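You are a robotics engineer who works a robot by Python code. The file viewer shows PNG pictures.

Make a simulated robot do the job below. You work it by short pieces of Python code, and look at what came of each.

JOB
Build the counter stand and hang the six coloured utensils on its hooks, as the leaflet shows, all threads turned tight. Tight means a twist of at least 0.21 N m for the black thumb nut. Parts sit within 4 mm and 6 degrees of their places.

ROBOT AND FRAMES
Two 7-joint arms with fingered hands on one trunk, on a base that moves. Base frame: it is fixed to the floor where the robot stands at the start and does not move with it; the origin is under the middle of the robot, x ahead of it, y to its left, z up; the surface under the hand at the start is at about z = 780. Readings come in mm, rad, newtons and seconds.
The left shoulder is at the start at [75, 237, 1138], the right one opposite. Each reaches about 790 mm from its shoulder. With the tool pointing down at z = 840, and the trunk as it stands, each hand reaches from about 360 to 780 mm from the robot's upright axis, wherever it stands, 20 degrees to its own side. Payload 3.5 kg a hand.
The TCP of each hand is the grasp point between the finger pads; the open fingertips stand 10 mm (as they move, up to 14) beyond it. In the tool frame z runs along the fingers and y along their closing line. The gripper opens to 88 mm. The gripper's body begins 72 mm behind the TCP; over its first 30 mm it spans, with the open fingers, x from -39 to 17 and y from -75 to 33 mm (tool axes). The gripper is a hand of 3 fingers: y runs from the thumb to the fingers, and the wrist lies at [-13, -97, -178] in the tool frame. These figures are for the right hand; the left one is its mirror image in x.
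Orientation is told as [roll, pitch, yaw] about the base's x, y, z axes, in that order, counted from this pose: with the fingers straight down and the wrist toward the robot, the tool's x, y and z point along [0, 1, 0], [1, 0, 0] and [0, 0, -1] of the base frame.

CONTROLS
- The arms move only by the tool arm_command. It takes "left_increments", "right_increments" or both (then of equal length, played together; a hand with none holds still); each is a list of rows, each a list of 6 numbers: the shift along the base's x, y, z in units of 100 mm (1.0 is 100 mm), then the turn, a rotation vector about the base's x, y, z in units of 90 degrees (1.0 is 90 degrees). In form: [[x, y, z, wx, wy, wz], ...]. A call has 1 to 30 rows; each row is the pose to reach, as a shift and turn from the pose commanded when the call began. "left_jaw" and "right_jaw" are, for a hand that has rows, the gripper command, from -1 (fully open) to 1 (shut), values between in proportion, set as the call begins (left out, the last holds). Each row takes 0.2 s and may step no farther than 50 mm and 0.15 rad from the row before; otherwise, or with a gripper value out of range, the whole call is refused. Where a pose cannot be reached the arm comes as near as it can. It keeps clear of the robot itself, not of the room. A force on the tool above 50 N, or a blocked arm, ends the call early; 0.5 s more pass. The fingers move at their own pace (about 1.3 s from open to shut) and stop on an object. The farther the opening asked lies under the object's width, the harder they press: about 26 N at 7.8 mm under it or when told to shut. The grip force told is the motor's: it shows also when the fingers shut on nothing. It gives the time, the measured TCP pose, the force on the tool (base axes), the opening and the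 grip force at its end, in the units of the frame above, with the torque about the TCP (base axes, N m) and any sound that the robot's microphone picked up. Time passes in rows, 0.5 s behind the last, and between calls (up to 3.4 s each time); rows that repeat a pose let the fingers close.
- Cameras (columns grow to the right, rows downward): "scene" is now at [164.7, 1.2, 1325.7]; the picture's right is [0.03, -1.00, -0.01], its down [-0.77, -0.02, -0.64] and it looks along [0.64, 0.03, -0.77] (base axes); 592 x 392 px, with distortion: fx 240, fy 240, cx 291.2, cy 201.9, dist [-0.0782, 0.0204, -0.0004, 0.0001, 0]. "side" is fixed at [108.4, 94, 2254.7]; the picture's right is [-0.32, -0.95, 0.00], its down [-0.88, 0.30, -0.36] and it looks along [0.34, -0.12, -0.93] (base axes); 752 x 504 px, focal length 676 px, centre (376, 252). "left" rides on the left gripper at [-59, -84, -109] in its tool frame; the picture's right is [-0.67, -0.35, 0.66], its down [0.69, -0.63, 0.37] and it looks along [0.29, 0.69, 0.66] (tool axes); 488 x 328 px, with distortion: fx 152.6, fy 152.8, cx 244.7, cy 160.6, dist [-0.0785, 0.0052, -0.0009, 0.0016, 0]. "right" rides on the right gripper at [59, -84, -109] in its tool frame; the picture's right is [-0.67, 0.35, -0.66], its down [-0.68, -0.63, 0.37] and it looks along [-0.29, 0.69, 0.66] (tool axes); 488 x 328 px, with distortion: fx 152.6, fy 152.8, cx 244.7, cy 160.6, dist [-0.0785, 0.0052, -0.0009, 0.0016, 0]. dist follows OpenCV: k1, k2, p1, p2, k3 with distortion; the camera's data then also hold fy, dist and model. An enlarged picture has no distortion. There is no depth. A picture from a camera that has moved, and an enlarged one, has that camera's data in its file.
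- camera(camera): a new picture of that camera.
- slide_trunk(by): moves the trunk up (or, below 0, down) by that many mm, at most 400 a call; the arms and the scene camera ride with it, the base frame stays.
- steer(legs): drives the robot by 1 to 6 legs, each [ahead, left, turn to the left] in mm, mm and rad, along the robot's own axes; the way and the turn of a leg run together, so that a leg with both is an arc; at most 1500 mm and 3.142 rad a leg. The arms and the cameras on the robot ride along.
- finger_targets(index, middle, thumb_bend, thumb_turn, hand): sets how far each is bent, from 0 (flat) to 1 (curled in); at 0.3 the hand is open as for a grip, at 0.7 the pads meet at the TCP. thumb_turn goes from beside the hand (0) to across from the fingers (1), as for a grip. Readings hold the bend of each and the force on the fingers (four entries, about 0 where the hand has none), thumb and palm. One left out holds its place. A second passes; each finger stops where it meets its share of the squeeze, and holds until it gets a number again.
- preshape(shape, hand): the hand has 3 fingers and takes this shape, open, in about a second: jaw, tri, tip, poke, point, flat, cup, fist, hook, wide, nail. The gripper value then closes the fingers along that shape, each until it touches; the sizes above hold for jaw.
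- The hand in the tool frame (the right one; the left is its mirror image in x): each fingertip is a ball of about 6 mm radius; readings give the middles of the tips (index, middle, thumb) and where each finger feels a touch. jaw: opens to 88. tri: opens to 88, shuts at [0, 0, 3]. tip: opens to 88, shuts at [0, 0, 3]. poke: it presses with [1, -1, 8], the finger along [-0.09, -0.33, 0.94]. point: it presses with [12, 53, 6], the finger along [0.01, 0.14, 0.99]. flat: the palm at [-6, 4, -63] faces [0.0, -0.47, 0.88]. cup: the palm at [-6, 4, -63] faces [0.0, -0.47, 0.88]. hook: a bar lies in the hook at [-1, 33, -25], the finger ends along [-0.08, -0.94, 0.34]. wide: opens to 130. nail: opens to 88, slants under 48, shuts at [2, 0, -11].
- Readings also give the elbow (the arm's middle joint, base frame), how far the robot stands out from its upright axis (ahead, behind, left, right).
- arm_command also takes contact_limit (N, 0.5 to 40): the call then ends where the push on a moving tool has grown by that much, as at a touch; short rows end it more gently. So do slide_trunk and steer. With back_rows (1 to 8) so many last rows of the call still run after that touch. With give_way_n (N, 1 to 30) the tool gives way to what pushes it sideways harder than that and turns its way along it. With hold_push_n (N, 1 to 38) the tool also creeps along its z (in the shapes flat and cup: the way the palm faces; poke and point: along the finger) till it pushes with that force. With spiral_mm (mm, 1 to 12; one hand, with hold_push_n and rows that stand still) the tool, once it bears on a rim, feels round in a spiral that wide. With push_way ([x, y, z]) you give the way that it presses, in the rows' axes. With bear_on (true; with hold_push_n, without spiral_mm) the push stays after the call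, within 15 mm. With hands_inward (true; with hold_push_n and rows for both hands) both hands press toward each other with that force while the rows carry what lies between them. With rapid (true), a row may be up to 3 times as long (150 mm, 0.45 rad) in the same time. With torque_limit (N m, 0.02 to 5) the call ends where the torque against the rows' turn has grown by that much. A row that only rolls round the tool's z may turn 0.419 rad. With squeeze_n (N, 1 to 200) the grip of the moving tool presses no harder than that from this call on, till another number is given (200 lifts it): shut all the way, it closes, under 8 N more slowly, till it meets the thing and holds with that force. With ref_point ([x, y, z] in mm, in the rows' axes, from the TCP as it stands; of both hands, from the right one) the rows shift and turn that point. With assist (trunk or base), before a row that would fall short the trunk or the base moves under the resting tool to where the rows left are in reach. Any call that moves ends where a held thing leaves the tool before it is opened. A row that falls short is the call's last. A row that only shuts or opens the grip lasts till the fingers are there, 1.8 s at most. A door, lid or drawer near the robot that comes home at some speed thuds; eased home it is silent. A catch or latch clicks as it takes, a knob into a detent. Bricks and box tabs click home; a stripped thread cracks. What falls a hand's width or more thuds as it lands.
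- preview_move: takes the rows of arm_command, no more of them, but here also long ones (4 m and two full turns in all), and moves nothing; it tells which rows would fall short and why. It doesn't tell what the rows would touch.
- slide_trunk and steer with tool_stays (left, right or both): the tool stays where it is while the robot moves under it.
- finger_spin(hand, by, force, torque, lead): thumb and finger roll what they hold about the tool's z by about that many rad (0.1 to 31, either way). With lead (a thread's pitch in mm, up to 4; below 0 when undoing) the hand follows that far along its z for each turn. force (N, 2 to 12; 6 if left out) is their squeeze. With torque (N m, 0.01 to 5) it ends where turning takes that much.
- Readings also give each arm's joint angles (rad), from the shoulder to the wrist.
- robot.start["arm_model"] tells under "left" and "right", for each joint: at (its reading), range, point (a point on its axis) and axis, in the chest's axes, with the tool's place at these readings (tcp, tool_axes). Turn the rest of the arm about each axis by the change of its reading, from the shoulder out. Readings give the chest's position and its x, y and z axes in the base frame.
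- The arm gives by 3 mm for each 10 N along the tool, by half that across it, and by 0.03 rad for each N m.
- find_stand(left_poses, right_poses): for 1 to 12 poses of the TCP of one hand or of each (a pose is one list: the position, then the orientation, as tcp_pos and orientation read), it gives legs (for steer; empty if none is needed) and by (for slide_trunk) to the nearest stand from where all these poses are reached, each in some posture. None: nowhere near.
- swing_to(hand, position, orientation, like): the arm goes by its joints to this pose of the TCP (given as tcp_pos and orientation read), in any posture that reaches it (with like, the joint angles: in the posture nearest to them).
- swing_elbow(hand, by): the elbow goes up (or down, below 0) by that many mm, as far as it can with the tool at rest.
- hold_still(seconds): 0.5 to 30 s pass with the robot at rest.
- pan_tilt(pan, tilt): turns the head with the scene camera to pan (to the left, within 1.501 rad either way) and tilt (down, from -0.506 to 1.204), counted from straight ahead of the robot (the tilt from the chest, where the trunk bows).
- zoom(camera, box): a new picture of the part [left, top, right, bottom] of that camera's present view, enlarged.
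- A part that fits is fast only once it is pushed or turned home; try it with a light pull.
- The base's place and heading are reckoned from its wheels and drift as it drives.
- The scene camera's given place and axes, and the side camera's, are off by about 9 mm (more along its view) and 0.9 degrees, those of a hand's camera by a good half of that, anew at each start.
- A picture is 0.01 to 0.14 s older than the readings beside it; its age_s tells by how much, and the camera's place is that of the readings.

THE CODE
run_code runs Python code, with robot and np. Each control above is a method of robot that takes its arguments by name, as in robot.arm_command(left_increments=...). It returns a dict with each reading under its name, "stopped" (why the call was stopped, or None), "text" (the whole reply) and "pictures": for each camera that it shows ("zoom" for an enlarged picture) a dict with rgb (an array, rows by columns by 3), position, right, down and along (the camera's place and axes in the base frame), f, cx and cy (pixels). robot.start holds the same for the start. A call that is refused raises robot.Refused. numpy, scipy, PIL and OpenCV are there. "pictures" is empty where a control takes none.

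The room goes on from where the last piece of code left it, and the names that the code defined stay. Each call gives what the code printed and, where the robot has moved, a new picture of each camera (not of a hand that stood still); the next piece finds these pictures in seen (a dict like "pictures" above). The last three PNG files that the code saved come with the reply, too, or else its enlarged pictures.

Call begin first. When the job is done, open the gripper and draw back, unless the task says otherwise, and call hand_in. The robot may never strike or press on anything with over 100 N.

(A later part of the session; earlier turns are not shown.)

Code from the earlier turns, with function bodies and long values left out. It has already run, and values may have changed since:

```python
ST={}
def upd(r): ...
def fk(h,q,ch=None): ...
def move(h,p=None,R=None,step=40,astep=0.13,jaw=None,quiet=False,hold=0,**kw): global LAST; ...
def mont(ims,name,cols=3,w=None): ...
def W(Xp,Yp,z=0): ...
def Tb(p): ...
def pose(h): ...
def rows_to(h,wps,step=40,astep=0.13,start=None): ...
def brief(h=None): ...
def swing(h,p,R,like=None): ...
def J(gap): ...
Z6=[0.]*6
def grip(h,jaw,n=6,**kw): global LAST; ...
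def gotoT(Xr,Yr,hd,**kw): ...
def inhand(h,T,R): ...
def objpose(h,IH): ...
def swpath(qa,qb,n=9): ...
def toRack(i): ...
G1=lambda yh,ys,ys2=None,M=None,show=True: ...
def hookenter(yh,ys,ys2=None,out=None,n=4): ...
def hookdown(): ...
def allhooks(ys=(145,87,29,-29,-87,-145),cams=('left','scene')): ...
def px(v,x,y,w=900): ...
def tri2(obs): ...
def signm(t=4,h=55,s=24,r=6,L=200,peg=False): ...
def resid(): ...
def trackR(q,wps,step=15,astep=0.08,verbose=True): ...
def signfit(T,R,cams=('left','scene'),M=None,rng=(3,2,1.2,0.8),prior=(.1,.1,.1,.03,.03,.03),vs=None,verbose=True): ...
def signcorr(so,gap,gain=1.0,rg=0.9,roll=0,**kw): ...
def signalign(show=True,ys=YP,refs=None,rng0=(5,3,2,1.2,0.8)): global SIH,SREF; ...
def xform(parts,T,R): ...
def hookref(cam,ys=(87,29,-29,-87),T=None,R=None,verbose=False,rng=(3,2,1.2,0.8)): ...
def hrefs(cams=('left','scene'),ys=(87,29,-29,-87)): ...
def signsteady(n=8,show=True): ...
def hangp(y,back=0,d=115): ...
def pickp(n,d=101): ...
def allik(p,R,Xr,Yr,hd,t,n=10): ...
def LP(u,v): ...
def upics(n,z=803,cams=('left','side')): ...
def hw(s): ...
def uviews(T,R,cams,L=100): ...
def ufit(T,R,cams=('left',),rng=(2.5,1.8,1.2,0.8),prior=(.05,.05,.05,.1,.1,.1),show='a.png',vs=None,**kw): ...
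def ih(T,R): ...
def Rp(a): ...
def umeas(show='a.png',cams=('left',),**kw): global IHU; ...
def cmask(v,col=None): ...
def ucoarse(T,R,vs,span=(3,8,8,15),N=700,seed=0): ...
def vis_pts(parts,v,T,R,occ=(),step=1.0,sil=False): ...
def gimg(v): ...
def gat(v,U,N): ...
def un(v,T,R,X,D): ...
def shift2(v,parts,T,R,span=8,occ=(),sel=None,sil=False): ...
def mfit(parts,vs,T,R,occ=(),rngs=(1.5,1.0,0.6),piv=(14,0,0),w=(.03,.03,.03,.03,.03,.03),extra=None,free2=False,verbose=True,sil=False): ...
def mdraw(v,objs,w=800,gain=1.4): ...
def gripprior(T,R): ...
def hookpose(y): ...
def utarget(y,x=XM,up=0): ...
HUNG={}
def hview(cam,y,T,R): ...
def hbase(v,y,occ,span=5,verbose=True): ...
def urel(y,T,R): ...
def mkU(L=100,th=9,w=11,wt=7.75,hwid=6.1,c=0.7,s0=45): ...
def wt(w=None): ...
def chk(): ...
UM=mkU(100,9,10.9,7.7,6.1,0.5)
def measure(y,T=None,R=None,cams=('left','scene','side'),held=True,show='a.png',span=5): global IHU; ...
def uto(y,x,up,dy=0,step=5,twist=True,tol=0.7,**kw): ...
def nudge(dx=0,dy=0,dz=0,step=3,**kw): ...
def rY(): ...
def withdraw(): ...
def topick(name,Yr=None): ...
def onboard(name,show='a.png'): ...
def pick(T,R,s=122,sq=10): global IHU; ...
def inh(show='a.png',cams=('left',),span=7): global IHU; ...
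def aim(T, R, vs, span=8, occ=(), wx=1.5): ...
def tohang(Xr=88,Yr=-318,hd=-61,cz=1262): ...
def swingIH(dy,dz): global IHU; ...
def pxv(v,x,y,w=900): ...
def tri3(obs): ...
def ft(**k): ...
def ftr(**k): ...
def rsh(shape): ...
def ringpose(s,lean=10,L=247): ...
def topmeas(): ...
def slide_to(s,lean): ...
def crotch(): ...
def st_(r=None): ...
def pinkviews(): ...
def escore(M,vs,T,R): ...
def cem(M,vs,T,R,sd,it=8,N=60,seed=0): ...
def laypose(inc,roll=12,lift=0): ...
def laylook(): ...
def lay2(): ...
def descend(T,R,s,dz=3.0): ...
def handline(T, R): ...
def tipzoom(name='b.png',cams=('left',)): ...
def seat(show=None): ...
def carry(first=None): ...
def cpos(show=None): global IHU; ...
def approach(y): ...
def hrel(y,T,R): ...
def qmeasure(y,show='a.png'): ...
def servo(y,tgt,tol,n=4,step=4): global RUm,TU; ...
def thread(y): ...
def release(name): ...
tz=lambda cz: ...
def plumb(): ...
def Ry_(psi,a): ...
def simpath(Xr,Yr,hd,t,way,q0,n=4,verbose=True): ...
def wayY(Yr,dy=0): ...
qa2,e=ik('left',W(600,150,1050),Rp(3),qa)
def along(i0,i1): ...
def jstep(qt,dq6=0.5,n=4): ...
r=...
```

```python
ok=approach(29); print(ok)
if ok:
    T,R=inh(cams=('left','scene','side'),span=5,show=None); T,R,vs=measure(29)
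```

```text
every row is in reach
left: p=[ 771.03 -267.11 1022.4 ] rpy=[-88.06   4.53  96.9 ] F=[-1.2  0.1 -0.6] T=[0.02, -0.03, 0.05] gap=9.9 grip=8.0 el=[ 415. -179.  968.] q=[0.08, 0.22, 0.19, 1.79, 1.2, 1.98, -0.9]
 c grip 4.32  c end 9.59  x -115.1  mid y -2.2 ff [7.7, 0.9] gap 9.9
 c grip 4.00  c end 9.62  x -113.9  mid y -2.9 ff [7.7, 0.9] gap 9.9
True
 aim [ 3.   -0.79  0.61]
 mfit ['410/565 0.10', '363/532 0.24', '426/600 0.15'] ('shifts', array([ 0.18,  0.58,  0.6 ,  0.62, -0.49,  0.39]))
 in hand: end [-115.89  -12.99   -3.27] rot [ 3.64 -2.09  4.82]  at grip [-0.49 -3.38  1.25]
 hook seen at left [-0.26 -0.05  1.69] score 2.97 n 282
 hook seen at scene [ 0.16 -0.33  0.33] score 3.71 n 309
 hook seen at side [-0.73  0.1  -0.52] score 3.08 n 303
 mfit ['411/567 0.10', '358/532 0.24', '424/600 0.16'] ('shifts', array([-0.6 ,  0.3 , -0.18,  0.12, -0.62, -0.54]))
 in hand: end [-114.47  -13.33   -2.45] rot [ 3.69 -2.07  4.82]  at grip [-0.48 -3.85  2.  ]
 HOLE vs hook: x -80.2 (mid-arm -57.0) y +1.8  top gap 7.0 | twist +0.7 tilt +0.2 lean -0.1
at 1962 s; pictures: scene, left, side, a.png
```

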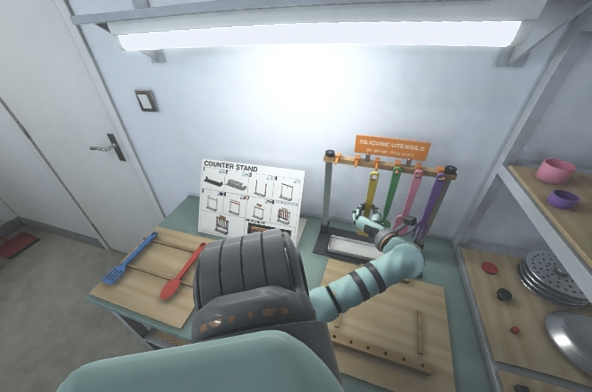

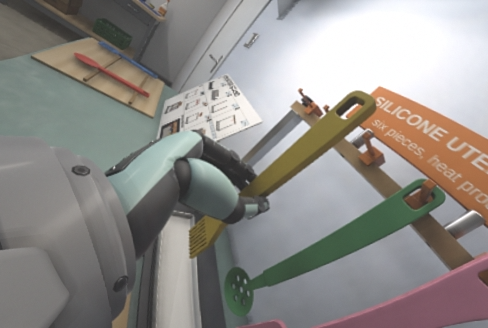

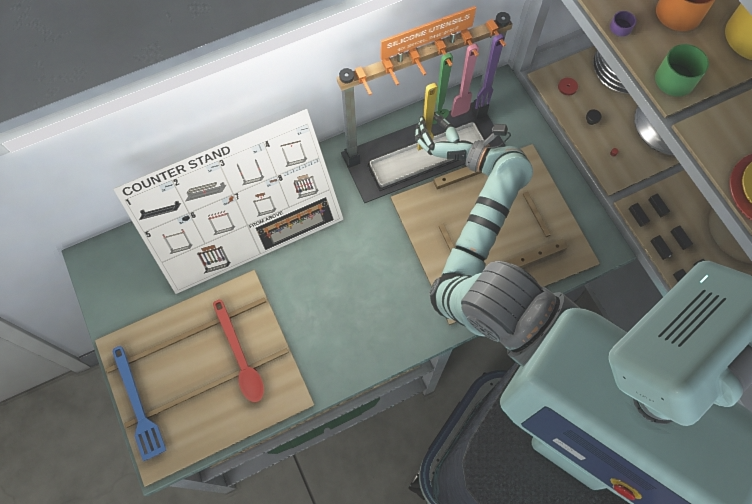

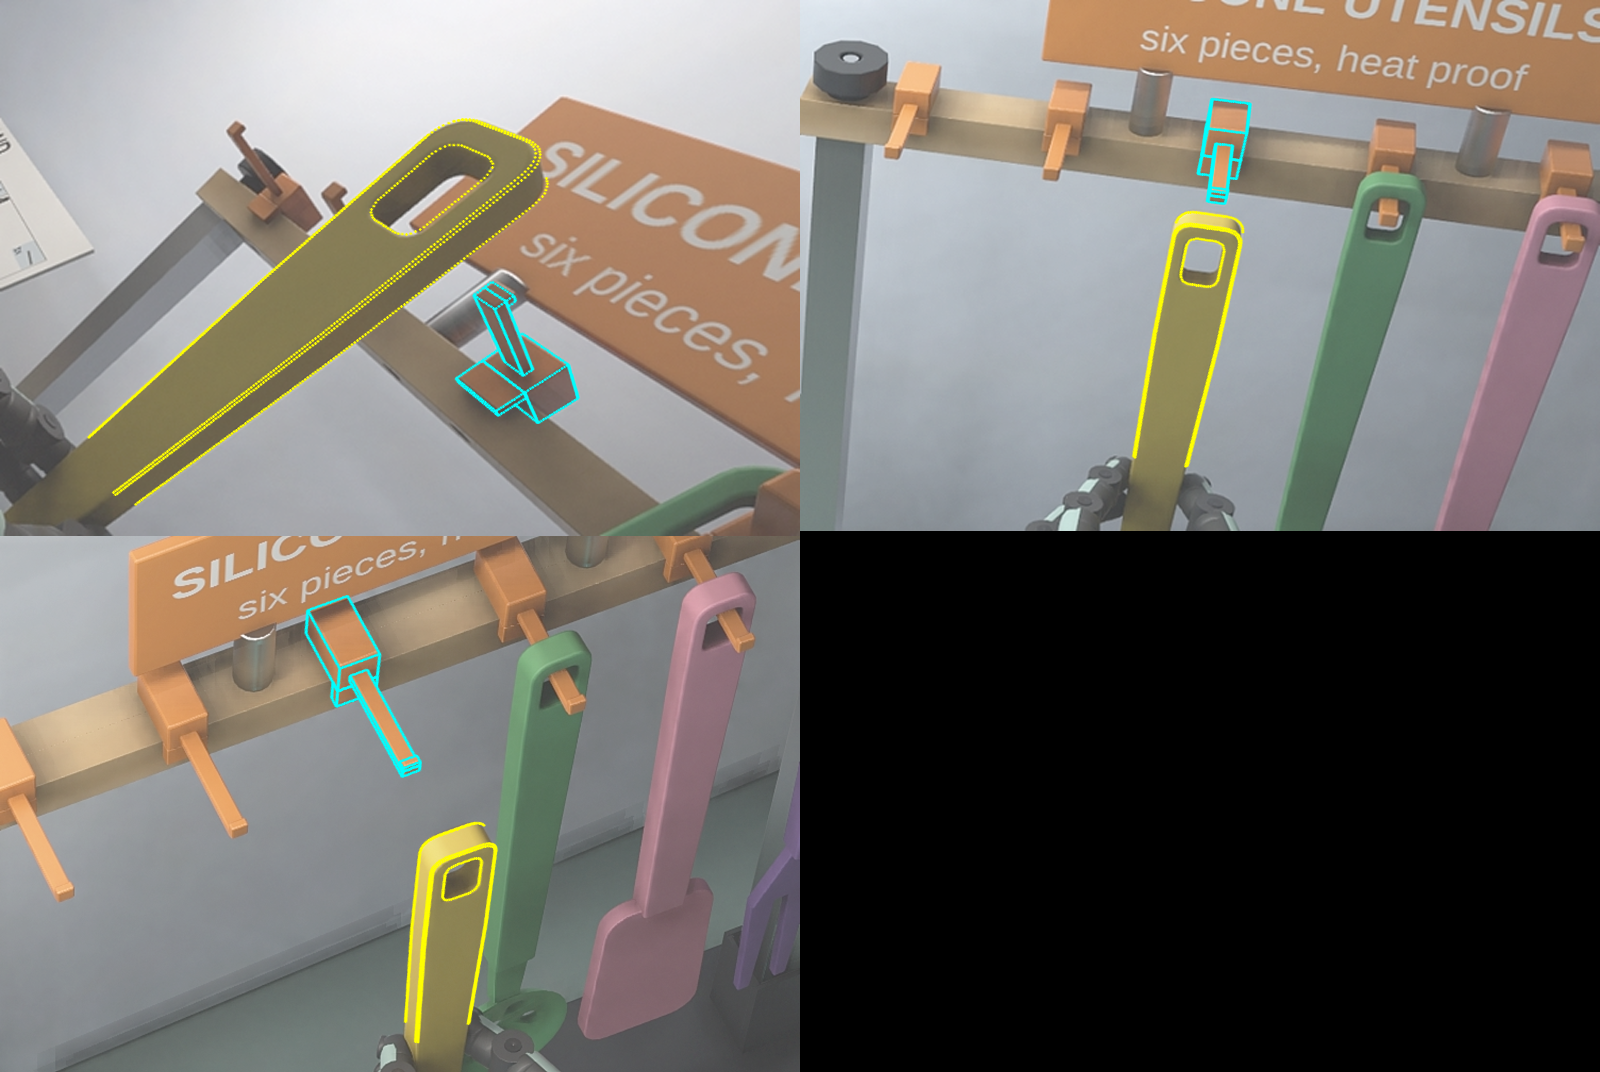

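```python
ok=servo(29,(-51.5,0,8),(2.5,1.3,2.0)); print(ok)
if ok: ok=thread(29); print(ok)
```

```text
HOLE vs hook: x -80.2 (mid-arm -57.0) y +1.8  top gap 7.0 | twist +0.7 tilt +0.2 lean -0.1 | shift 0.8  [-0.48 -3.83  1.95]
 moved [29.37 -2.81 -1.6 ] F [-0.3, 0.3, -0.2] gap 9.9
 HOLE vs hook: x -51.8 (mid-arm -28.6) y +0.1  top gap 6.2 | twist +0.5 tilt -0.0 lean -0.1 | shift 0.8  [-0.49 -2.57  1.41]
True
 HOLE vs hook: x -51.9 (mid-arm -28.7) y +0.1  top gap 6.3 | twist +0.6 tilt +0.0 lean -0.1 | shift 0.9  [-0.49 -2.62  1.31]
 moved [5.17 0.68 2.4 ] F [0.0, -0.1, -1.3] gap 9.9
 HOLE vs hook: x -46.6 (mid-arm -23.4) y +0.1  top gap 7.7 | twist +0.9 tilt +0.2 lean -0.1 | shift 0.6  [-0.48 -3.1   1.15]
 moved [12.05 -1.09 -1.  ] F [-0.3, -0.4, -0.8] gap 10.0
 HOLE vs hook: x -33.0 (mid-arm -9.8) y +0.7  top gap 8.3 | twist +0.5 tilt +0.8 lean -0.4 | shift 0.6  [-0.4  -1.93  1.56]
 HOLE vs hook: x -33.0 (mid-arm -9.8) y +0.6  top gap 8.4 | twist +0.6 tilt +0.9 lean -0.4 | shift 0.4  [-0.4  -1.96  1.44]
 moved [10.    1.99 -4.4 ] F [0.3, 0.0, -0.6] gap 10.0
 HOLE vs hook: x -23.4 (mid-arm -0.2) y +0.5  top gap 3.8 | twist +0.5 tilt +0.8 lean -0.3 | shift 0.2  [-0.4  -3.95  1.21]
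 HOLE vs hook: x -23.3 (mid-arm -0.1) y +0.4  top gap 3.8 | twist +0.5 tilt +0.8 lean -0.3 | shift 0.2  [-0.4  -4.    1.27]
 moved [-0.56 -0.66 -2.9 ] F [-0.5, 0.4, -0.2] gap 10.0
 HOLE vs hook: x -23.9 (mid-arm -0.7) y +0.3  top gap 1.4 | twist +0.4 tilt +0.9 lean -0.3 | shift 0.4  [-0.41 -3.33  1.04]
True
at 1969 s; pictures: scene, left, side, a.png
```

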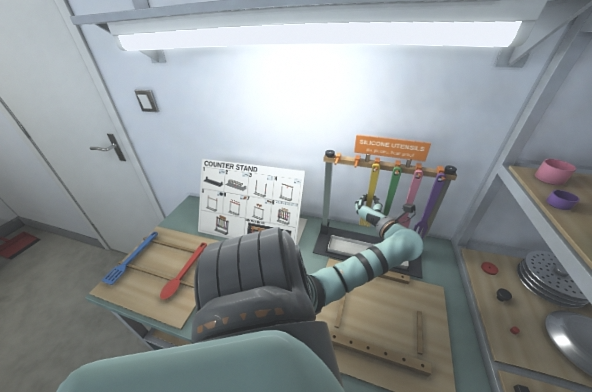

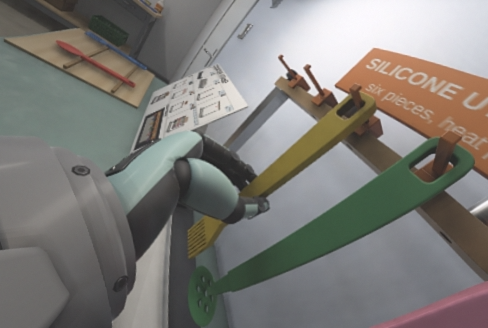

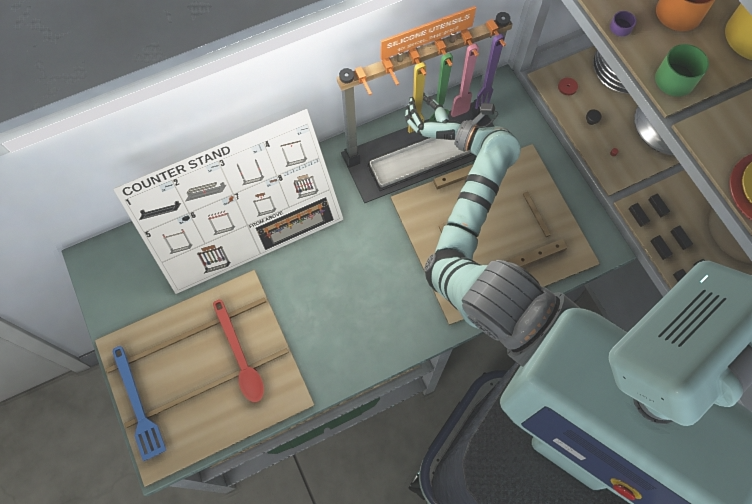

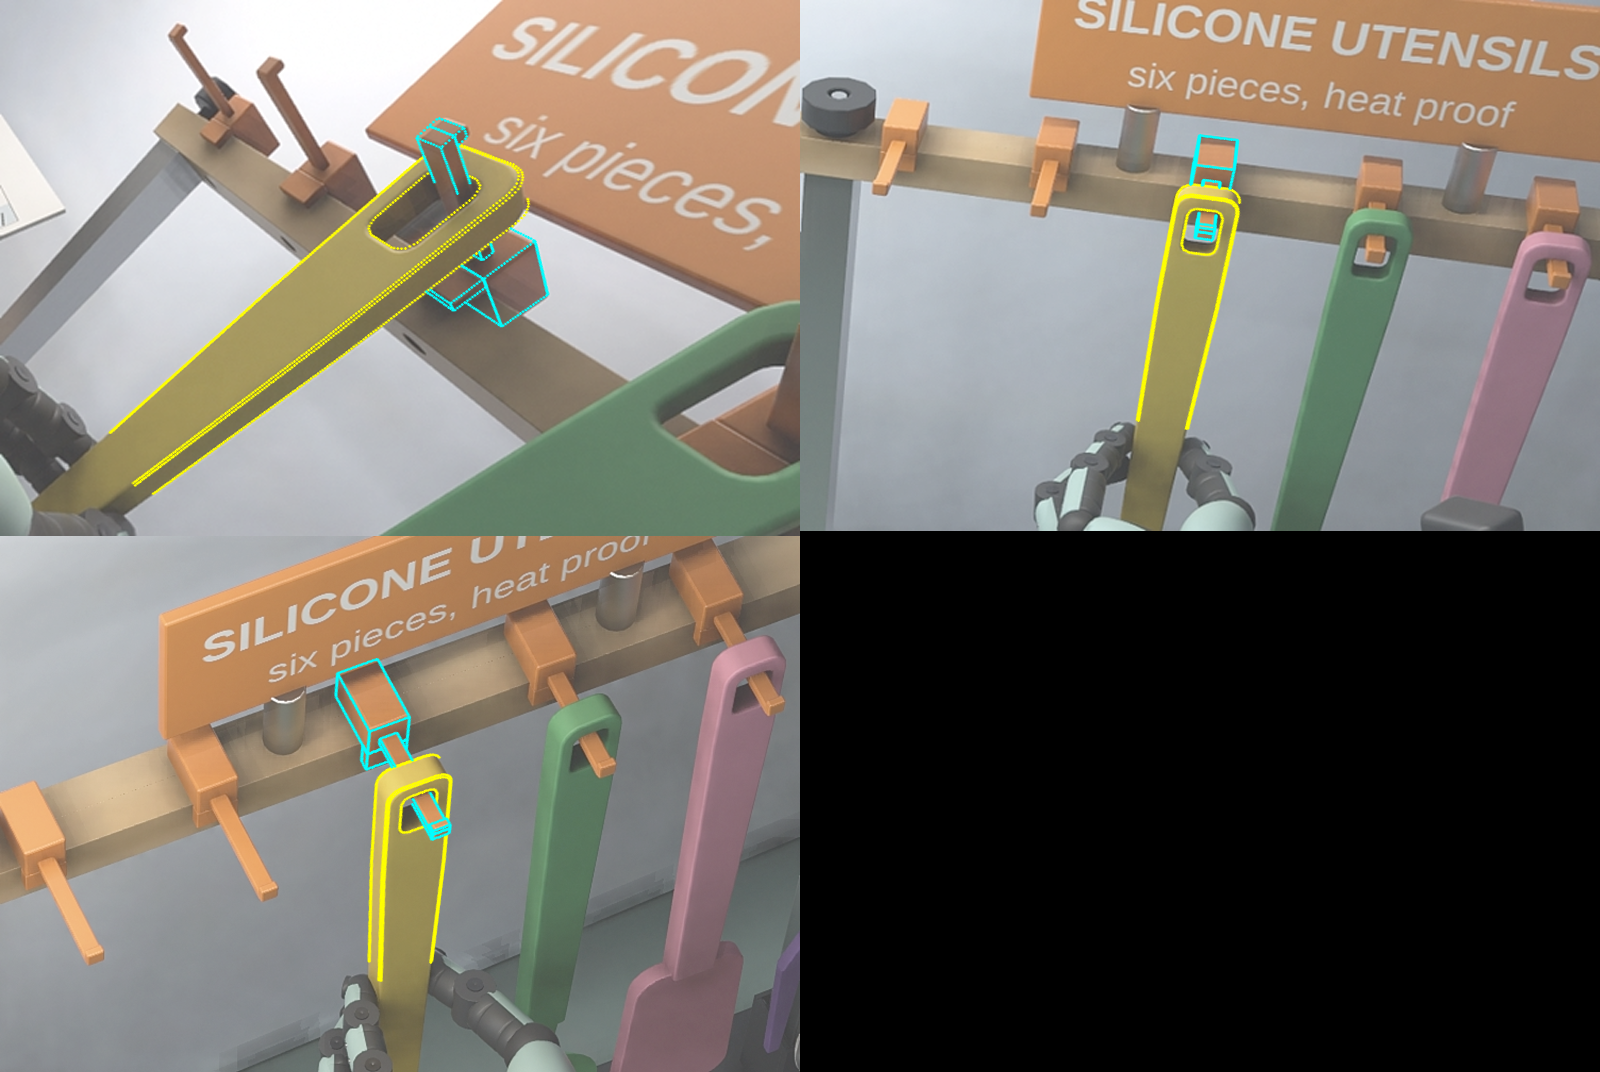

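```python
ok=release('yellow'); print(ok)
if ok:
    t,r=inhand('left',*HUNG['yellow']); print(t+r@[-t[0],0,0])
```

```text
HOLE vs hook: x -23.7 (mid-arm -0.5) y +0.5  top gap 1.2 | twist +0.3 tilt +0.9 lean -0.3 | shift 0.3  [-0.41 -3.21  1.23]
 moved [ 0.   0.  -0.3] F [0.0, -0.1, -0.1] gap 10.0
 HOLE vs hook: x -23.9 (mid-arm -0.7) y +0.4  top gap 1.3 | twist +0.3 tilt +0.9 lean -0.3 | shift 0.4  [-0.41 -3.3   1.03]
[0.0, 0.0, 0.1, 0.0, 0.1, 0.1] [[-4.6, 21.6, 3.9], [8.9, 21.9, 3.3], [-0.8, -24.0, 2.4]]
 hook seen at left [-0.81  0.53  1.76] score 2.62 n 121
 hook seen at scene [ 0.08 -0.42  0.17] score 3.73 n 157
 hook seen at side [-0.91  0.07 -0.63] score 3.07 n 230
 mfit ['362/545 0.11', '378/586 0.23', '354/562 0.14'] ('shifts', array([-0.49,  0.05, -0.39, -0.22, -0.68, -0.36]))
 HOLE vs hook: x -23.5 (mid-arm -0.3) y -0.3  top gap 0.7 | twist -1.1 tilt -0.1 lean -0.0
True
[-0.52 -3.55  3.19]
at 1974 s; pictures: scene, left, side, a.png
```

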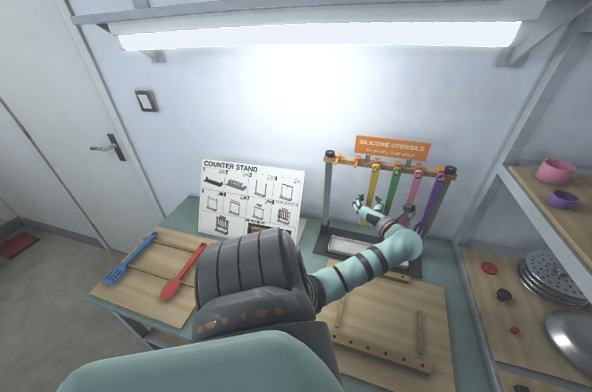

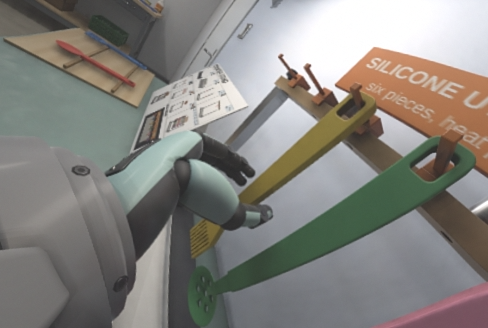

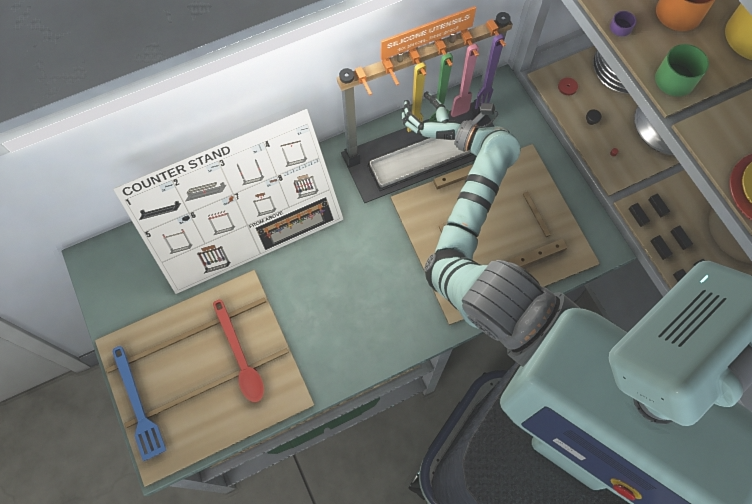

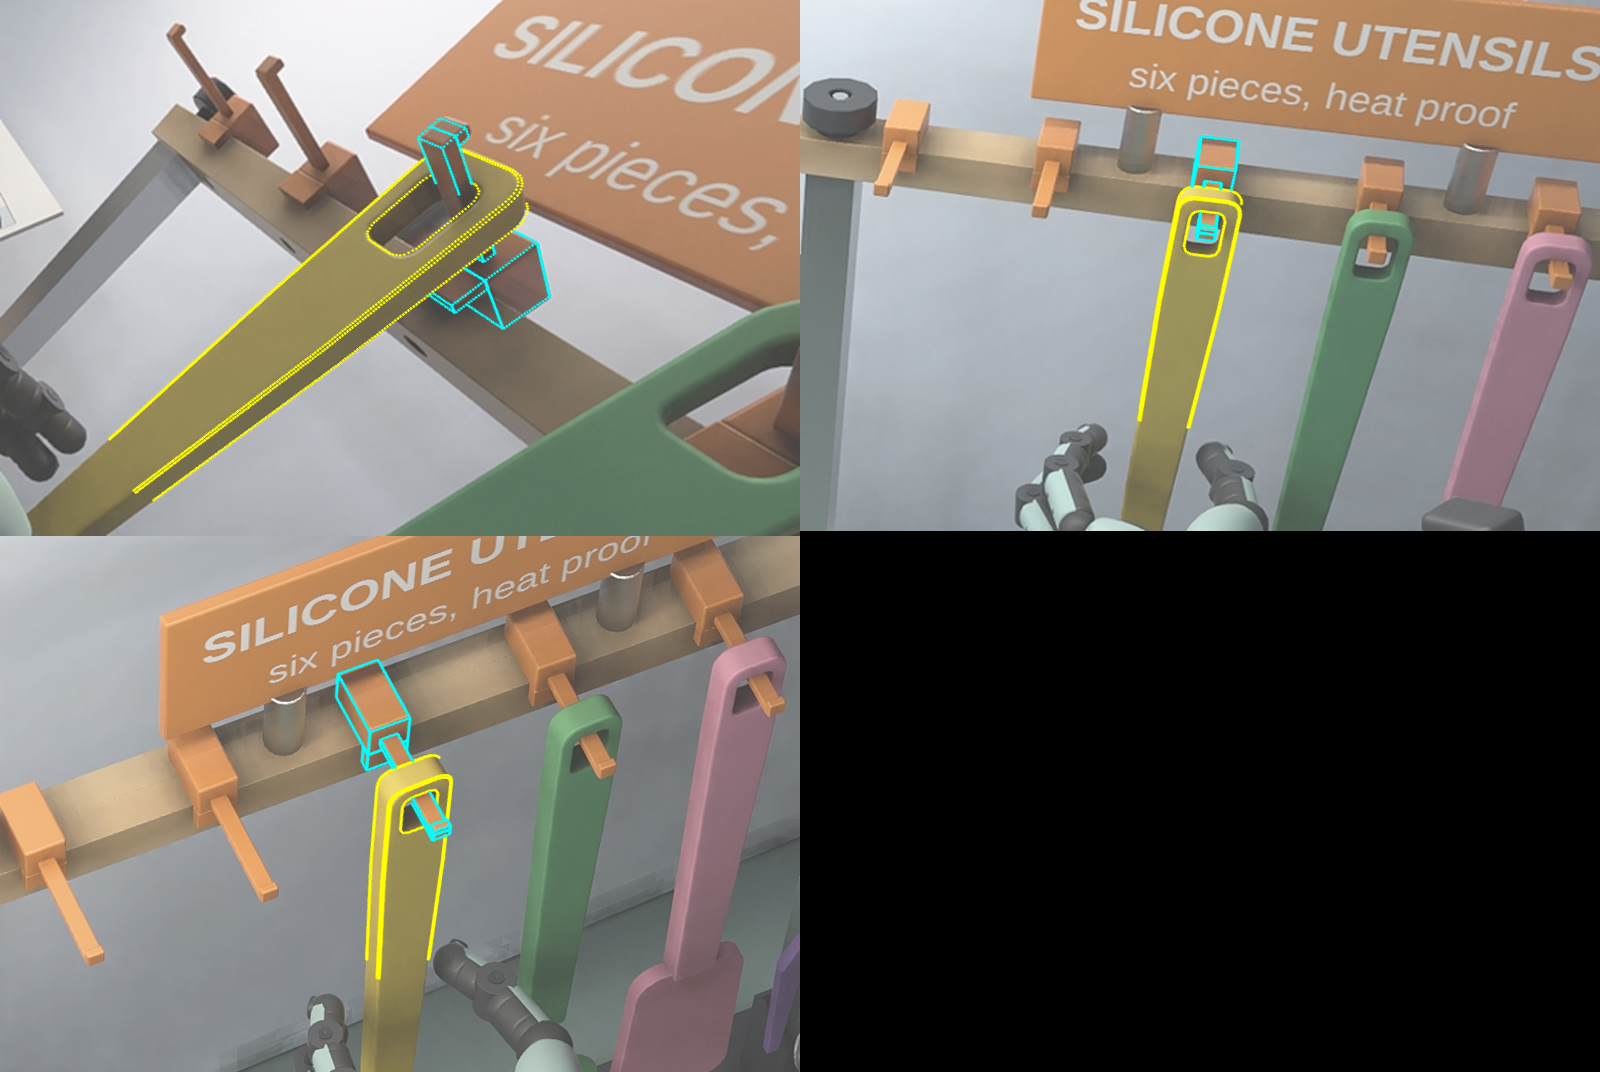

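```python
nudge(0,-2,0); withdraw(); r=gotoT(40,-200,-61)
if not r['stopped']:
    topick('blue'); TB_,RB_=onboard('blue')
```

```text
moved [ 0.19 -2.62  1.1 ] F [0.2, 1.2, -1.0] gap 32.7
 moved [-30.83  -0.28   0.6 ] F [-0.5, 1.0, -0.2] gap 32.7
 moved [-69.05   1.04  -1.4 ] F [-0.2, -0.6, -0.7] gap 32.7
left: p=[ 723.11 -195.14 1011.3 ] rpy=[-90.07   0.17  94.1 ] F=[ 0.1  0.4 -0.2] T=[-0.02, -0.01, -0.02] gap=32.7 grip=0.0 el=[367. -86. 976.] q=[-0.24, 0.28, 0.12, 2.0, 1.23, 1.98, -0.82]
robot [  65.15 -194.93  -54.76] None [305.0, 258.0, 577.0, 467.0]
 table frame [  42.67 -201.05] -61.25729166812239
robot [ 33.01  21.63 -53.21] None [306.0, 260.0, 577.0, 467.0]
 table frame [35.25 17.75] -59.71030562126917
register n 63 WT [  6.12  -1.32 -16.4 ] nuis [ 0.    0.02  0.1  -0.51 -0.01  0.02] res 0.03
left: p=[ 578.14  232.73 1018.2 ] rpy=[-44.81  -0.06  95.2 ] F=[0.2 0.2 0.1] T=[0.01, 0.0, 0.01] gap=32.7 grip=0.0 el=[ 236.  283. 1043.] q=[-0.38, 0.22, 0.41, 2.3, 1.68, 2.3, -1.74]
left: p=[534.75 416.76 948.6 ] rpy=[-14.78   0.06  96.35] F=[ 1.3 -0.2 -0.5] T=[-0.06, 0.0, 0.04] gap=32.7 grip=0.1 el=[ 208.  367. 1097.] q=[-0.66, 0.33, 0.81, 2.02, 2.42, 2.14, -1.97]
left: p=[499.86 503.25 861.9 ] rpy=[ 0.23 -0.06 96.41] F=[-0.3 -0.3  0. ] T=[0.01, -0.03, -0.04] gap=32.3 grip=0.0 el=[ 216.  361. 1089.] q=[-0.61, 0.33, 0.91, 1.57, 2.61, 1.84, -2.08]
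  seen left [ 0.74  0.08 -0.42] 3.03
  seen side [-0.05  0.64  0.09] 2.22
 mfit ['346/567 0.19'] 
 end [617.56 515.78 801.23] yaw 96.38224049309822  vs first guess [ 0.83  0.24 -0.23]
at 1993 s; pictures: scene, right, left, side, a.png
```

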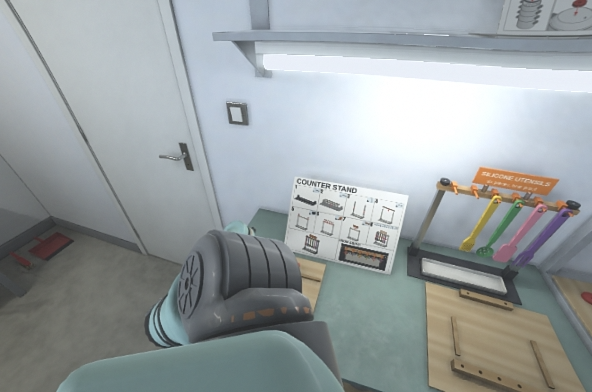

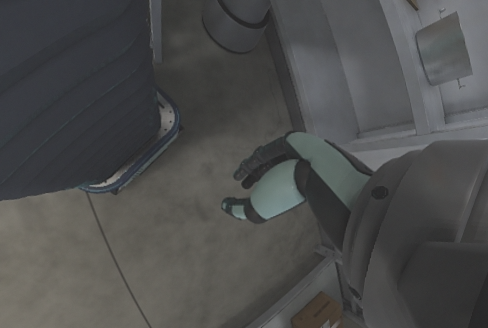

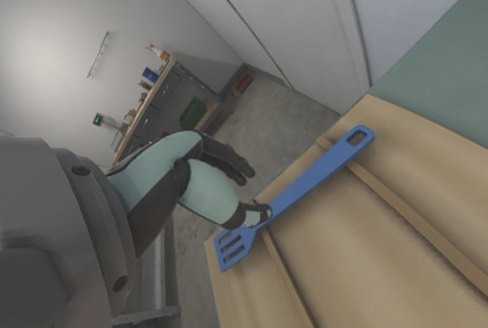

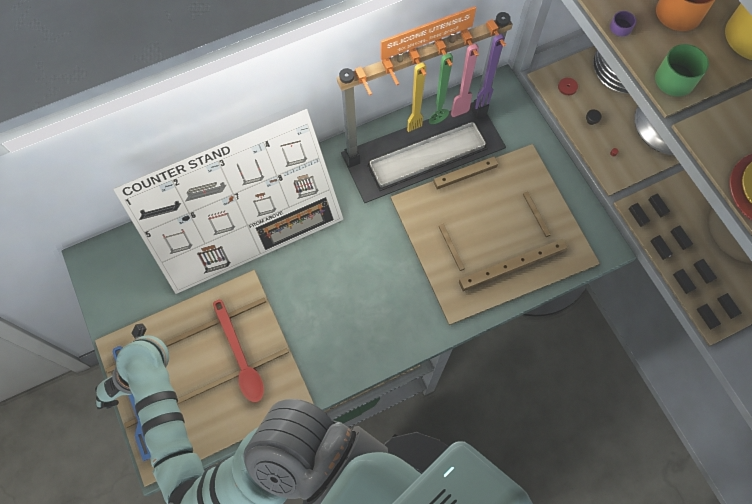

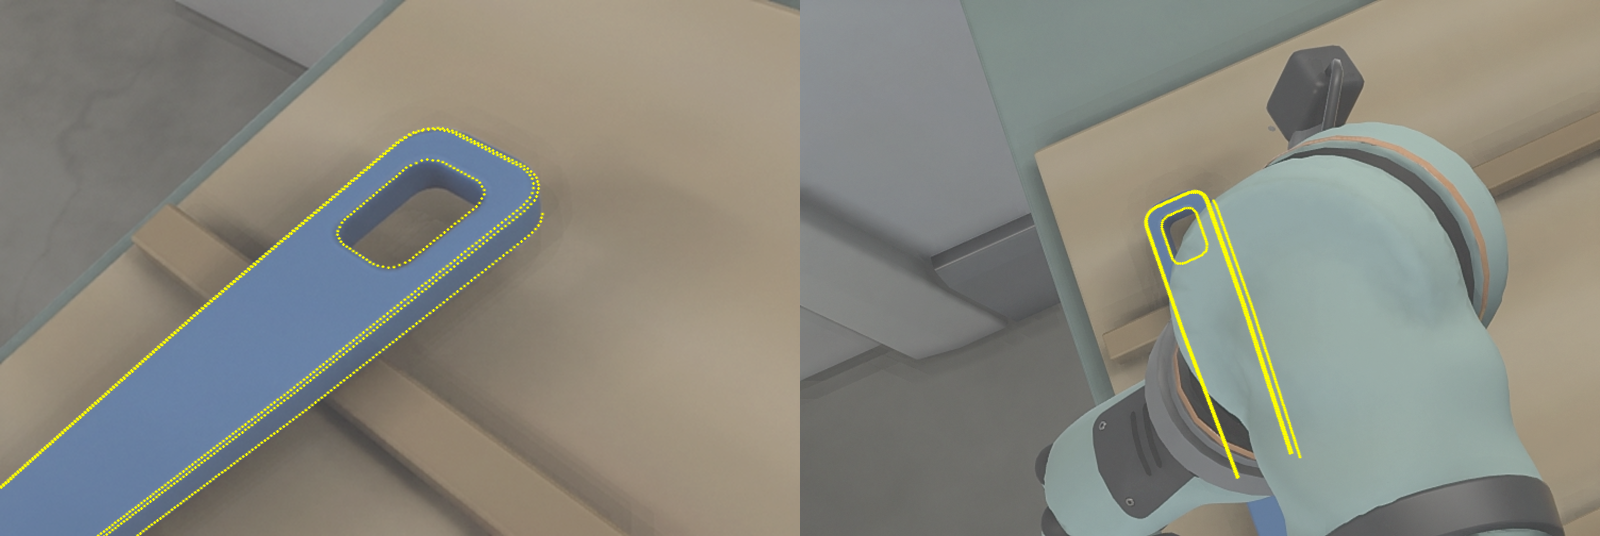

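```python
ok=descend(TB_,RB_,122,dz=3.3); print(ok); Tn,Rn,v=handline(TB_,RB_); mont([mdraw(v,[(UM,Tn,Rn,(255,0,0))]),mdraw(v,[(UM,TB_,RB_,(0,255,255))])],'a.png',2)
```

```text
error in tool axes [-0.3  -0.96 -0.21] [0.0, 0.0, 0.0, 0.0, 0.0, 0.0] [[-5.6, 20.2, 2.7], [9.8, 21.4, 3.4], [1.0, -22.4, 2.7]] [-0.51, 0.29, 0.915, 1.382, 2.594, 1.616, -1.976]
True
 mfit ['414/563 0.11'] 
 handle at the grip (tool y,z): [0.98 2.18]  end [-120.3     0.23    1.73]
at 1997 s; pictures: scene, left, side, a.png
```

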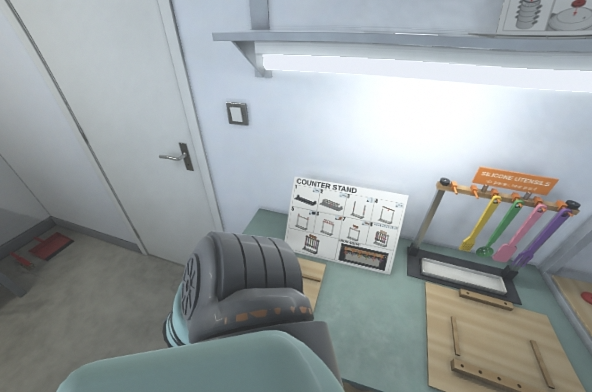

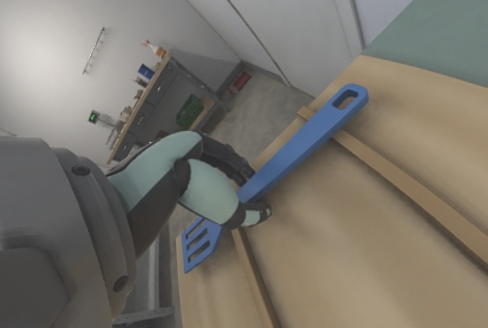

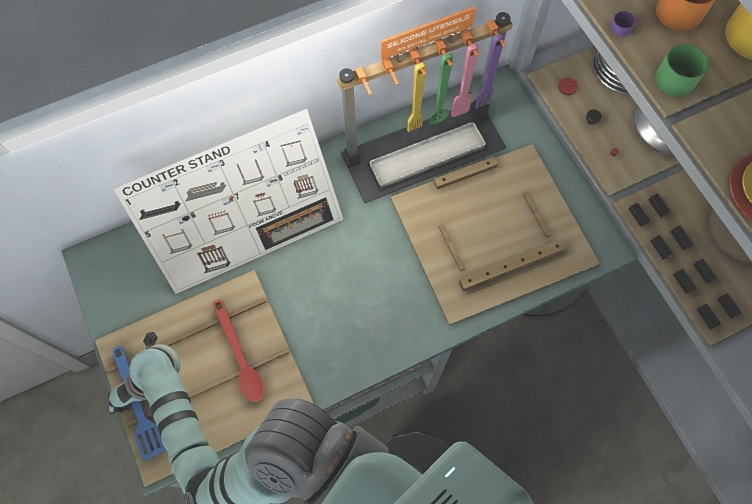

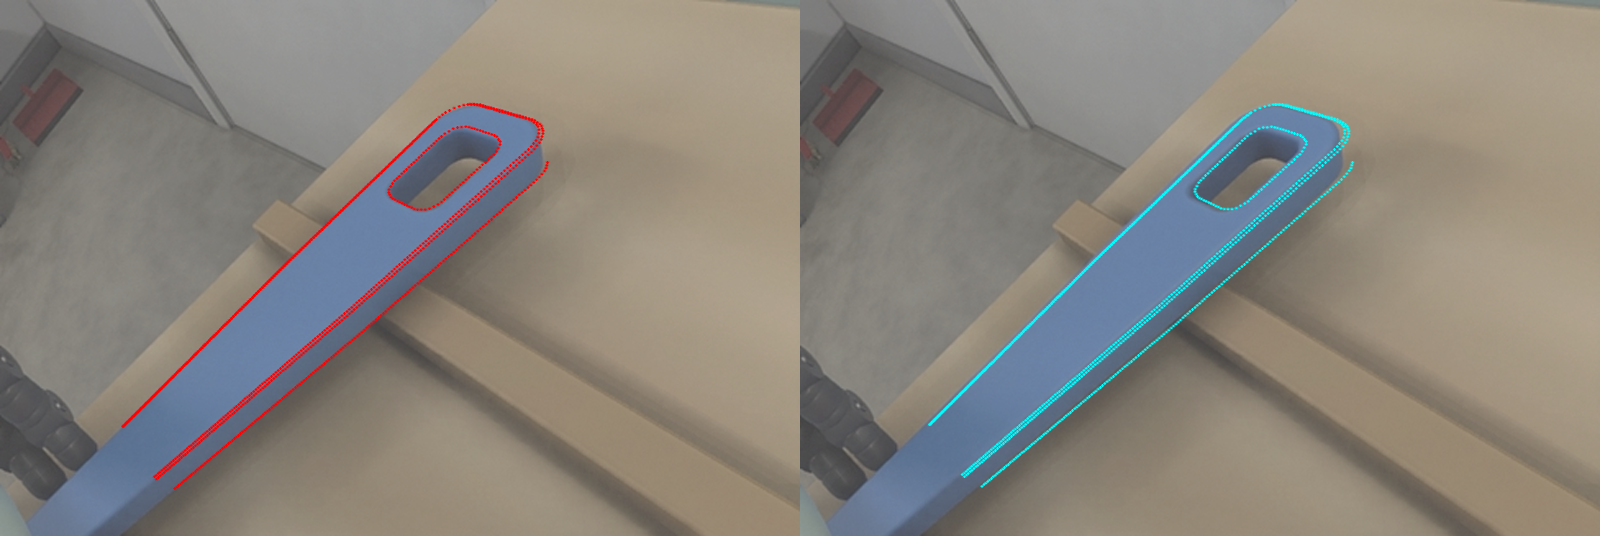

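```python
grip('left',1,n=8,squeeze_n=8)
IHU=inhand('left',Tn,Rn); T,R=inh(span=7,show=None); cpos()
p,Q=pose('left'); move('left',p+[0,0,10],Q,step=4,quiet=True); T,R=inh(span=9); cpos()
```

```text
left: p=[496.83 501.4  804.9 ] rpy=[-0.   -0.06 96.46] F=[0.9 0.3 0.7] T=[-0.03, -0.04, -0.01] gap=14.5 grip=8.5 el=[ 227.  335. 1067.] q=[-0.51, 0.29, 0.92, 1.38, 2.59, 1.62, -1.98]
   tips [[-5.4, 12.3, 3.4], [8.8, 12.3, 3.2], [-0.1, -14.3, 1.7]] ff [4.7, 2.5, 0.1, 0.1, 7.1, 0.1] [('left_touch', [[-5.6, 8.6, 2.8], [9.5, 7.0, 3.5], [0.5, -9.6, 1.8]])]
 aim [ 0.  -0.4  0.3]
 mfit ['433/566 0.10'] 
 in hand: end [-120.51    0.9     2.72] rot [-1.3   0.02 -0.85]  at grip [-0.01 -0.88  2.7 ]
 c grip 2.42  c end 1.02  x -120.4  mid y -0.9 ff [4.7, 2.5] gap 14.5
 aim [ 0.    0.82 -0.57]
 mfit ['435/565 0.10'] 
 in hand: end [-120.86    2.19    2.55] rot [-0.74  0.21 -1.28]  at grip [-0.03 -0.5   2.12]
 c grip 1.76  c end -0.05  x -120.9  mid y -1.3 ff [4.6, 2.5] gap 14.5
at 2000 s; pictures: scene, left, side, a.png
```

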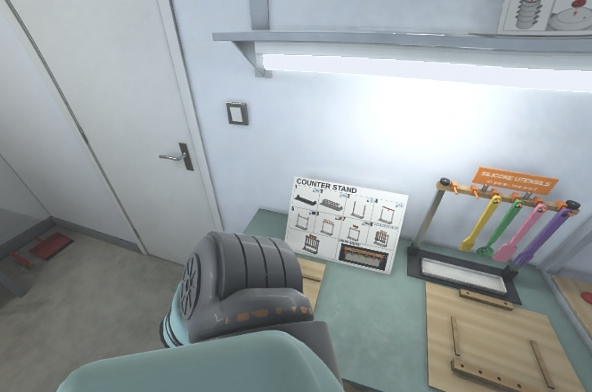

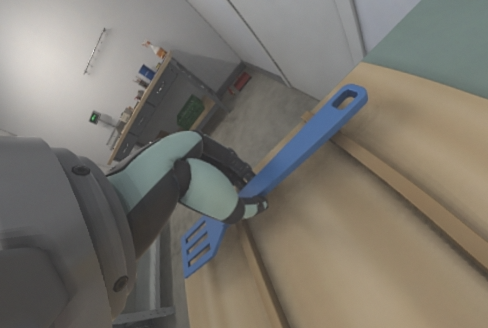

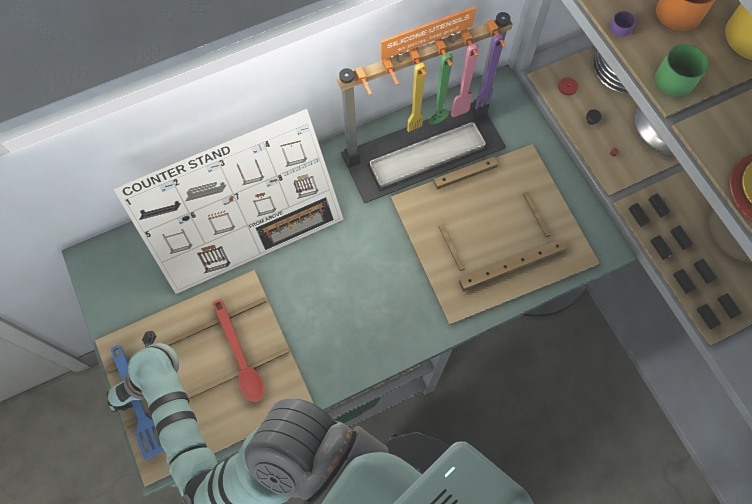

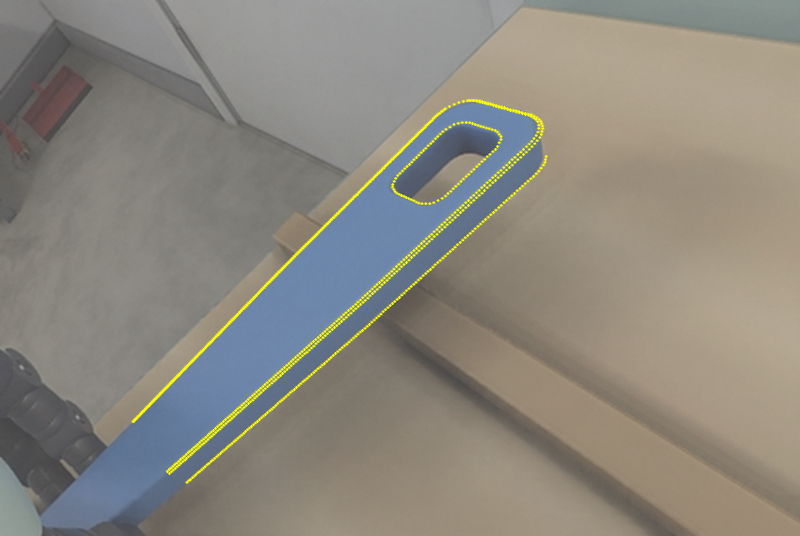

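```python
p,Q=pose('left'); move('left',np.r_[p[:2],805.0],Q,step=3,quiet=True); print(pose('left')[0])
T,R=objpose('left',IHU)
upd(robot.arm_command(left_increments=[Z6]*3,left_jaw=1,squeeze_n=3)); upd(robot.arm_command(left_increments=[Z6]*5,left_jaw=J(30)))
gp=TB_+RB_@[122,0.5,-4.7]
for k in range(6):
    r=move('left',gp,RB_,step=2,quiet=True); e=RB_.T@(pose('left')[0]-gp)
    if abs(e[2])<0.35 and abs(e[1])<1.2 and abs(e[0])<2: break
print(k,e,pose('left')[0]); Tn,Rn,v=handline(TB_,RB_)
grip('left',1,n=8,squeeze_n=8)
IHU=inhand('left',Tn,Rn); T,R=inh(span=7,show=None); cpos()
p,Q=pose('left'); move('left',p+[0,0,10],Q,step=4,quiet=True); T,R=inh(span=9); cpos(); print(ST['left_fingertips'],ST['left_touch'])
```

```text
[495.73 501.51 805.6 ]
5 [ 1.1  -1.38 -1.71] [495.33 501.22 807.8 ]
 mfit ['408/567 0.13'] 
 handle at the grip (tool y,z): [0.41 6.99]  end [-120.29   -2.07    4.  ]
left: p=[495.33 501.22 807.9 ] rpy=[ 0.    0.   96.41] F=[-1.   0.2  0.6] T=[0.0, -0.02, -0.01] gap=12.0 grip=7.9 el=[ 228.  339. 1068.] q=[-0.52, 0.29, 0.92, 1.39, 2.6, 1.62, -1.98]
   tips [[-5.3, 12.1, 3.1], [9.7, 10.6, 4.7], [-0.7, -14.1, 2.8]] ff [3.8, 4.2, 0.1, 0.0, 8.1, 0.0] [('left_touch', [[-5.2, 8.1, 3.2], [9.4, 7.7, 3.8], [-1.2, -10.7, 3.1]])]
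 aim [ 0.75  3.77 -2.45]
 mfit ['435/565 0.11'] 
 in hand: end [-120.82    4.65    4.93] rot [-1.09  0.73 -2.4 ]  at grip [-0.12 -0.43  3.44]
 c grip 2.50  c end -0.52  x -120.9  mid y -1.4 ff [3.8, 4.2] gap 12.0
 aim [-2.25  2.02 -1.47]
 mfit ['435/566 0.09'] 
 in hand: end [-120.21    3.56   -1.57] rot [-1.54 -2.67 -2.95]  at grip [-0.29 -2.55  4.12]
 c grip 4.61  c end -3.66  x -120.2  mid y -1.0 ff [4.1, 3.9] gap 12.0
[[-5.3, 12.1, 3.1], [9.7, 10.6, 4.7], [-0.7, -14.1, 2.8]] [[-5.2, 8.1, 2.5], [9.1, 7.2, 4.7], [-2.0, -9.6, 2.6]]
at 2012 s; pictures: scene, side, a.png
```

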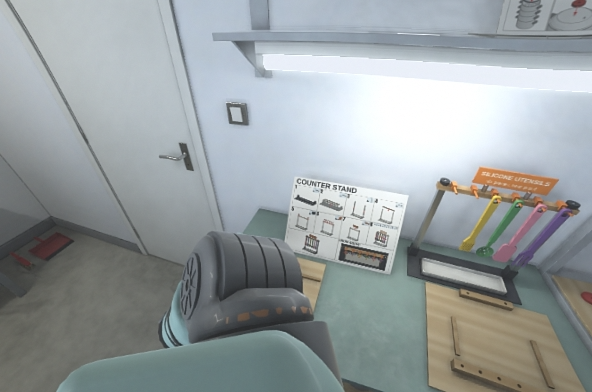

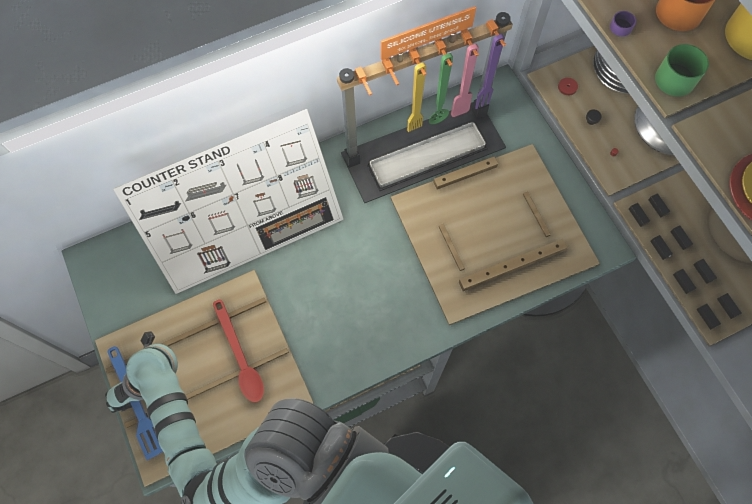

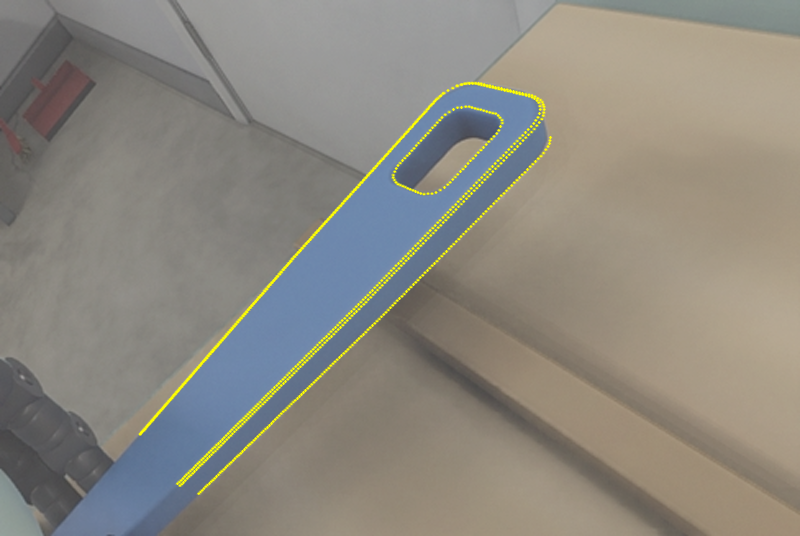

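```python
upd(robot.hold_still(seconds=3)); T,R=inh(span=6,show=None); cpos()
upd(robot.arm_command(left_increments=[[0,0,.08,0,0,0],[0,0,0,0,0,0],[0,0,.08,0,0,0],[0,0,0,0,0,0],[0,0,.08,0,0,0],[0,0,0.02,0,0,0]])); T,R=inh(span=6); cpos(); print(ST['left_fingertips'],ST['left_touch'])
```

```text
aim [ 0.75 -1.62  1.17]
 mfit ['415/566 0.12'] 
 in hand: end [-119.91    2.57    0.98] rot [-1.96 -1.53 -2.5 ]  at grip [-0.16 -2.59  4.26]
 c grip 4.78  c end -1.32  x -120.0  mid y -1.2 ff [3.7, 4.4] gap 12.3
 aim [ 0.75 -0.41  0.28]
 mfit ['426/565 0.10'] 
 in hand: end [-121.59    4.98    5.71] rot [-1.13  0.79 -3.19]  at grip [-0.2 -1.8  4.1]
 c grip 3.99  c end -0.35  x -121.6  mid y -1.1 ff [3.3, 4.6] gap 11.5
[[-5.3, 12.1, 3.1], [9.5, 10.7, 3.0], [0.7, -14.2, 3.3]] [[-4.9, 7.8, 3.1], [9.8, 7.0, 3.1], [-0.1, -9.6, 2.9]]
at 2017 s; pictures: scene, side, a.png
```

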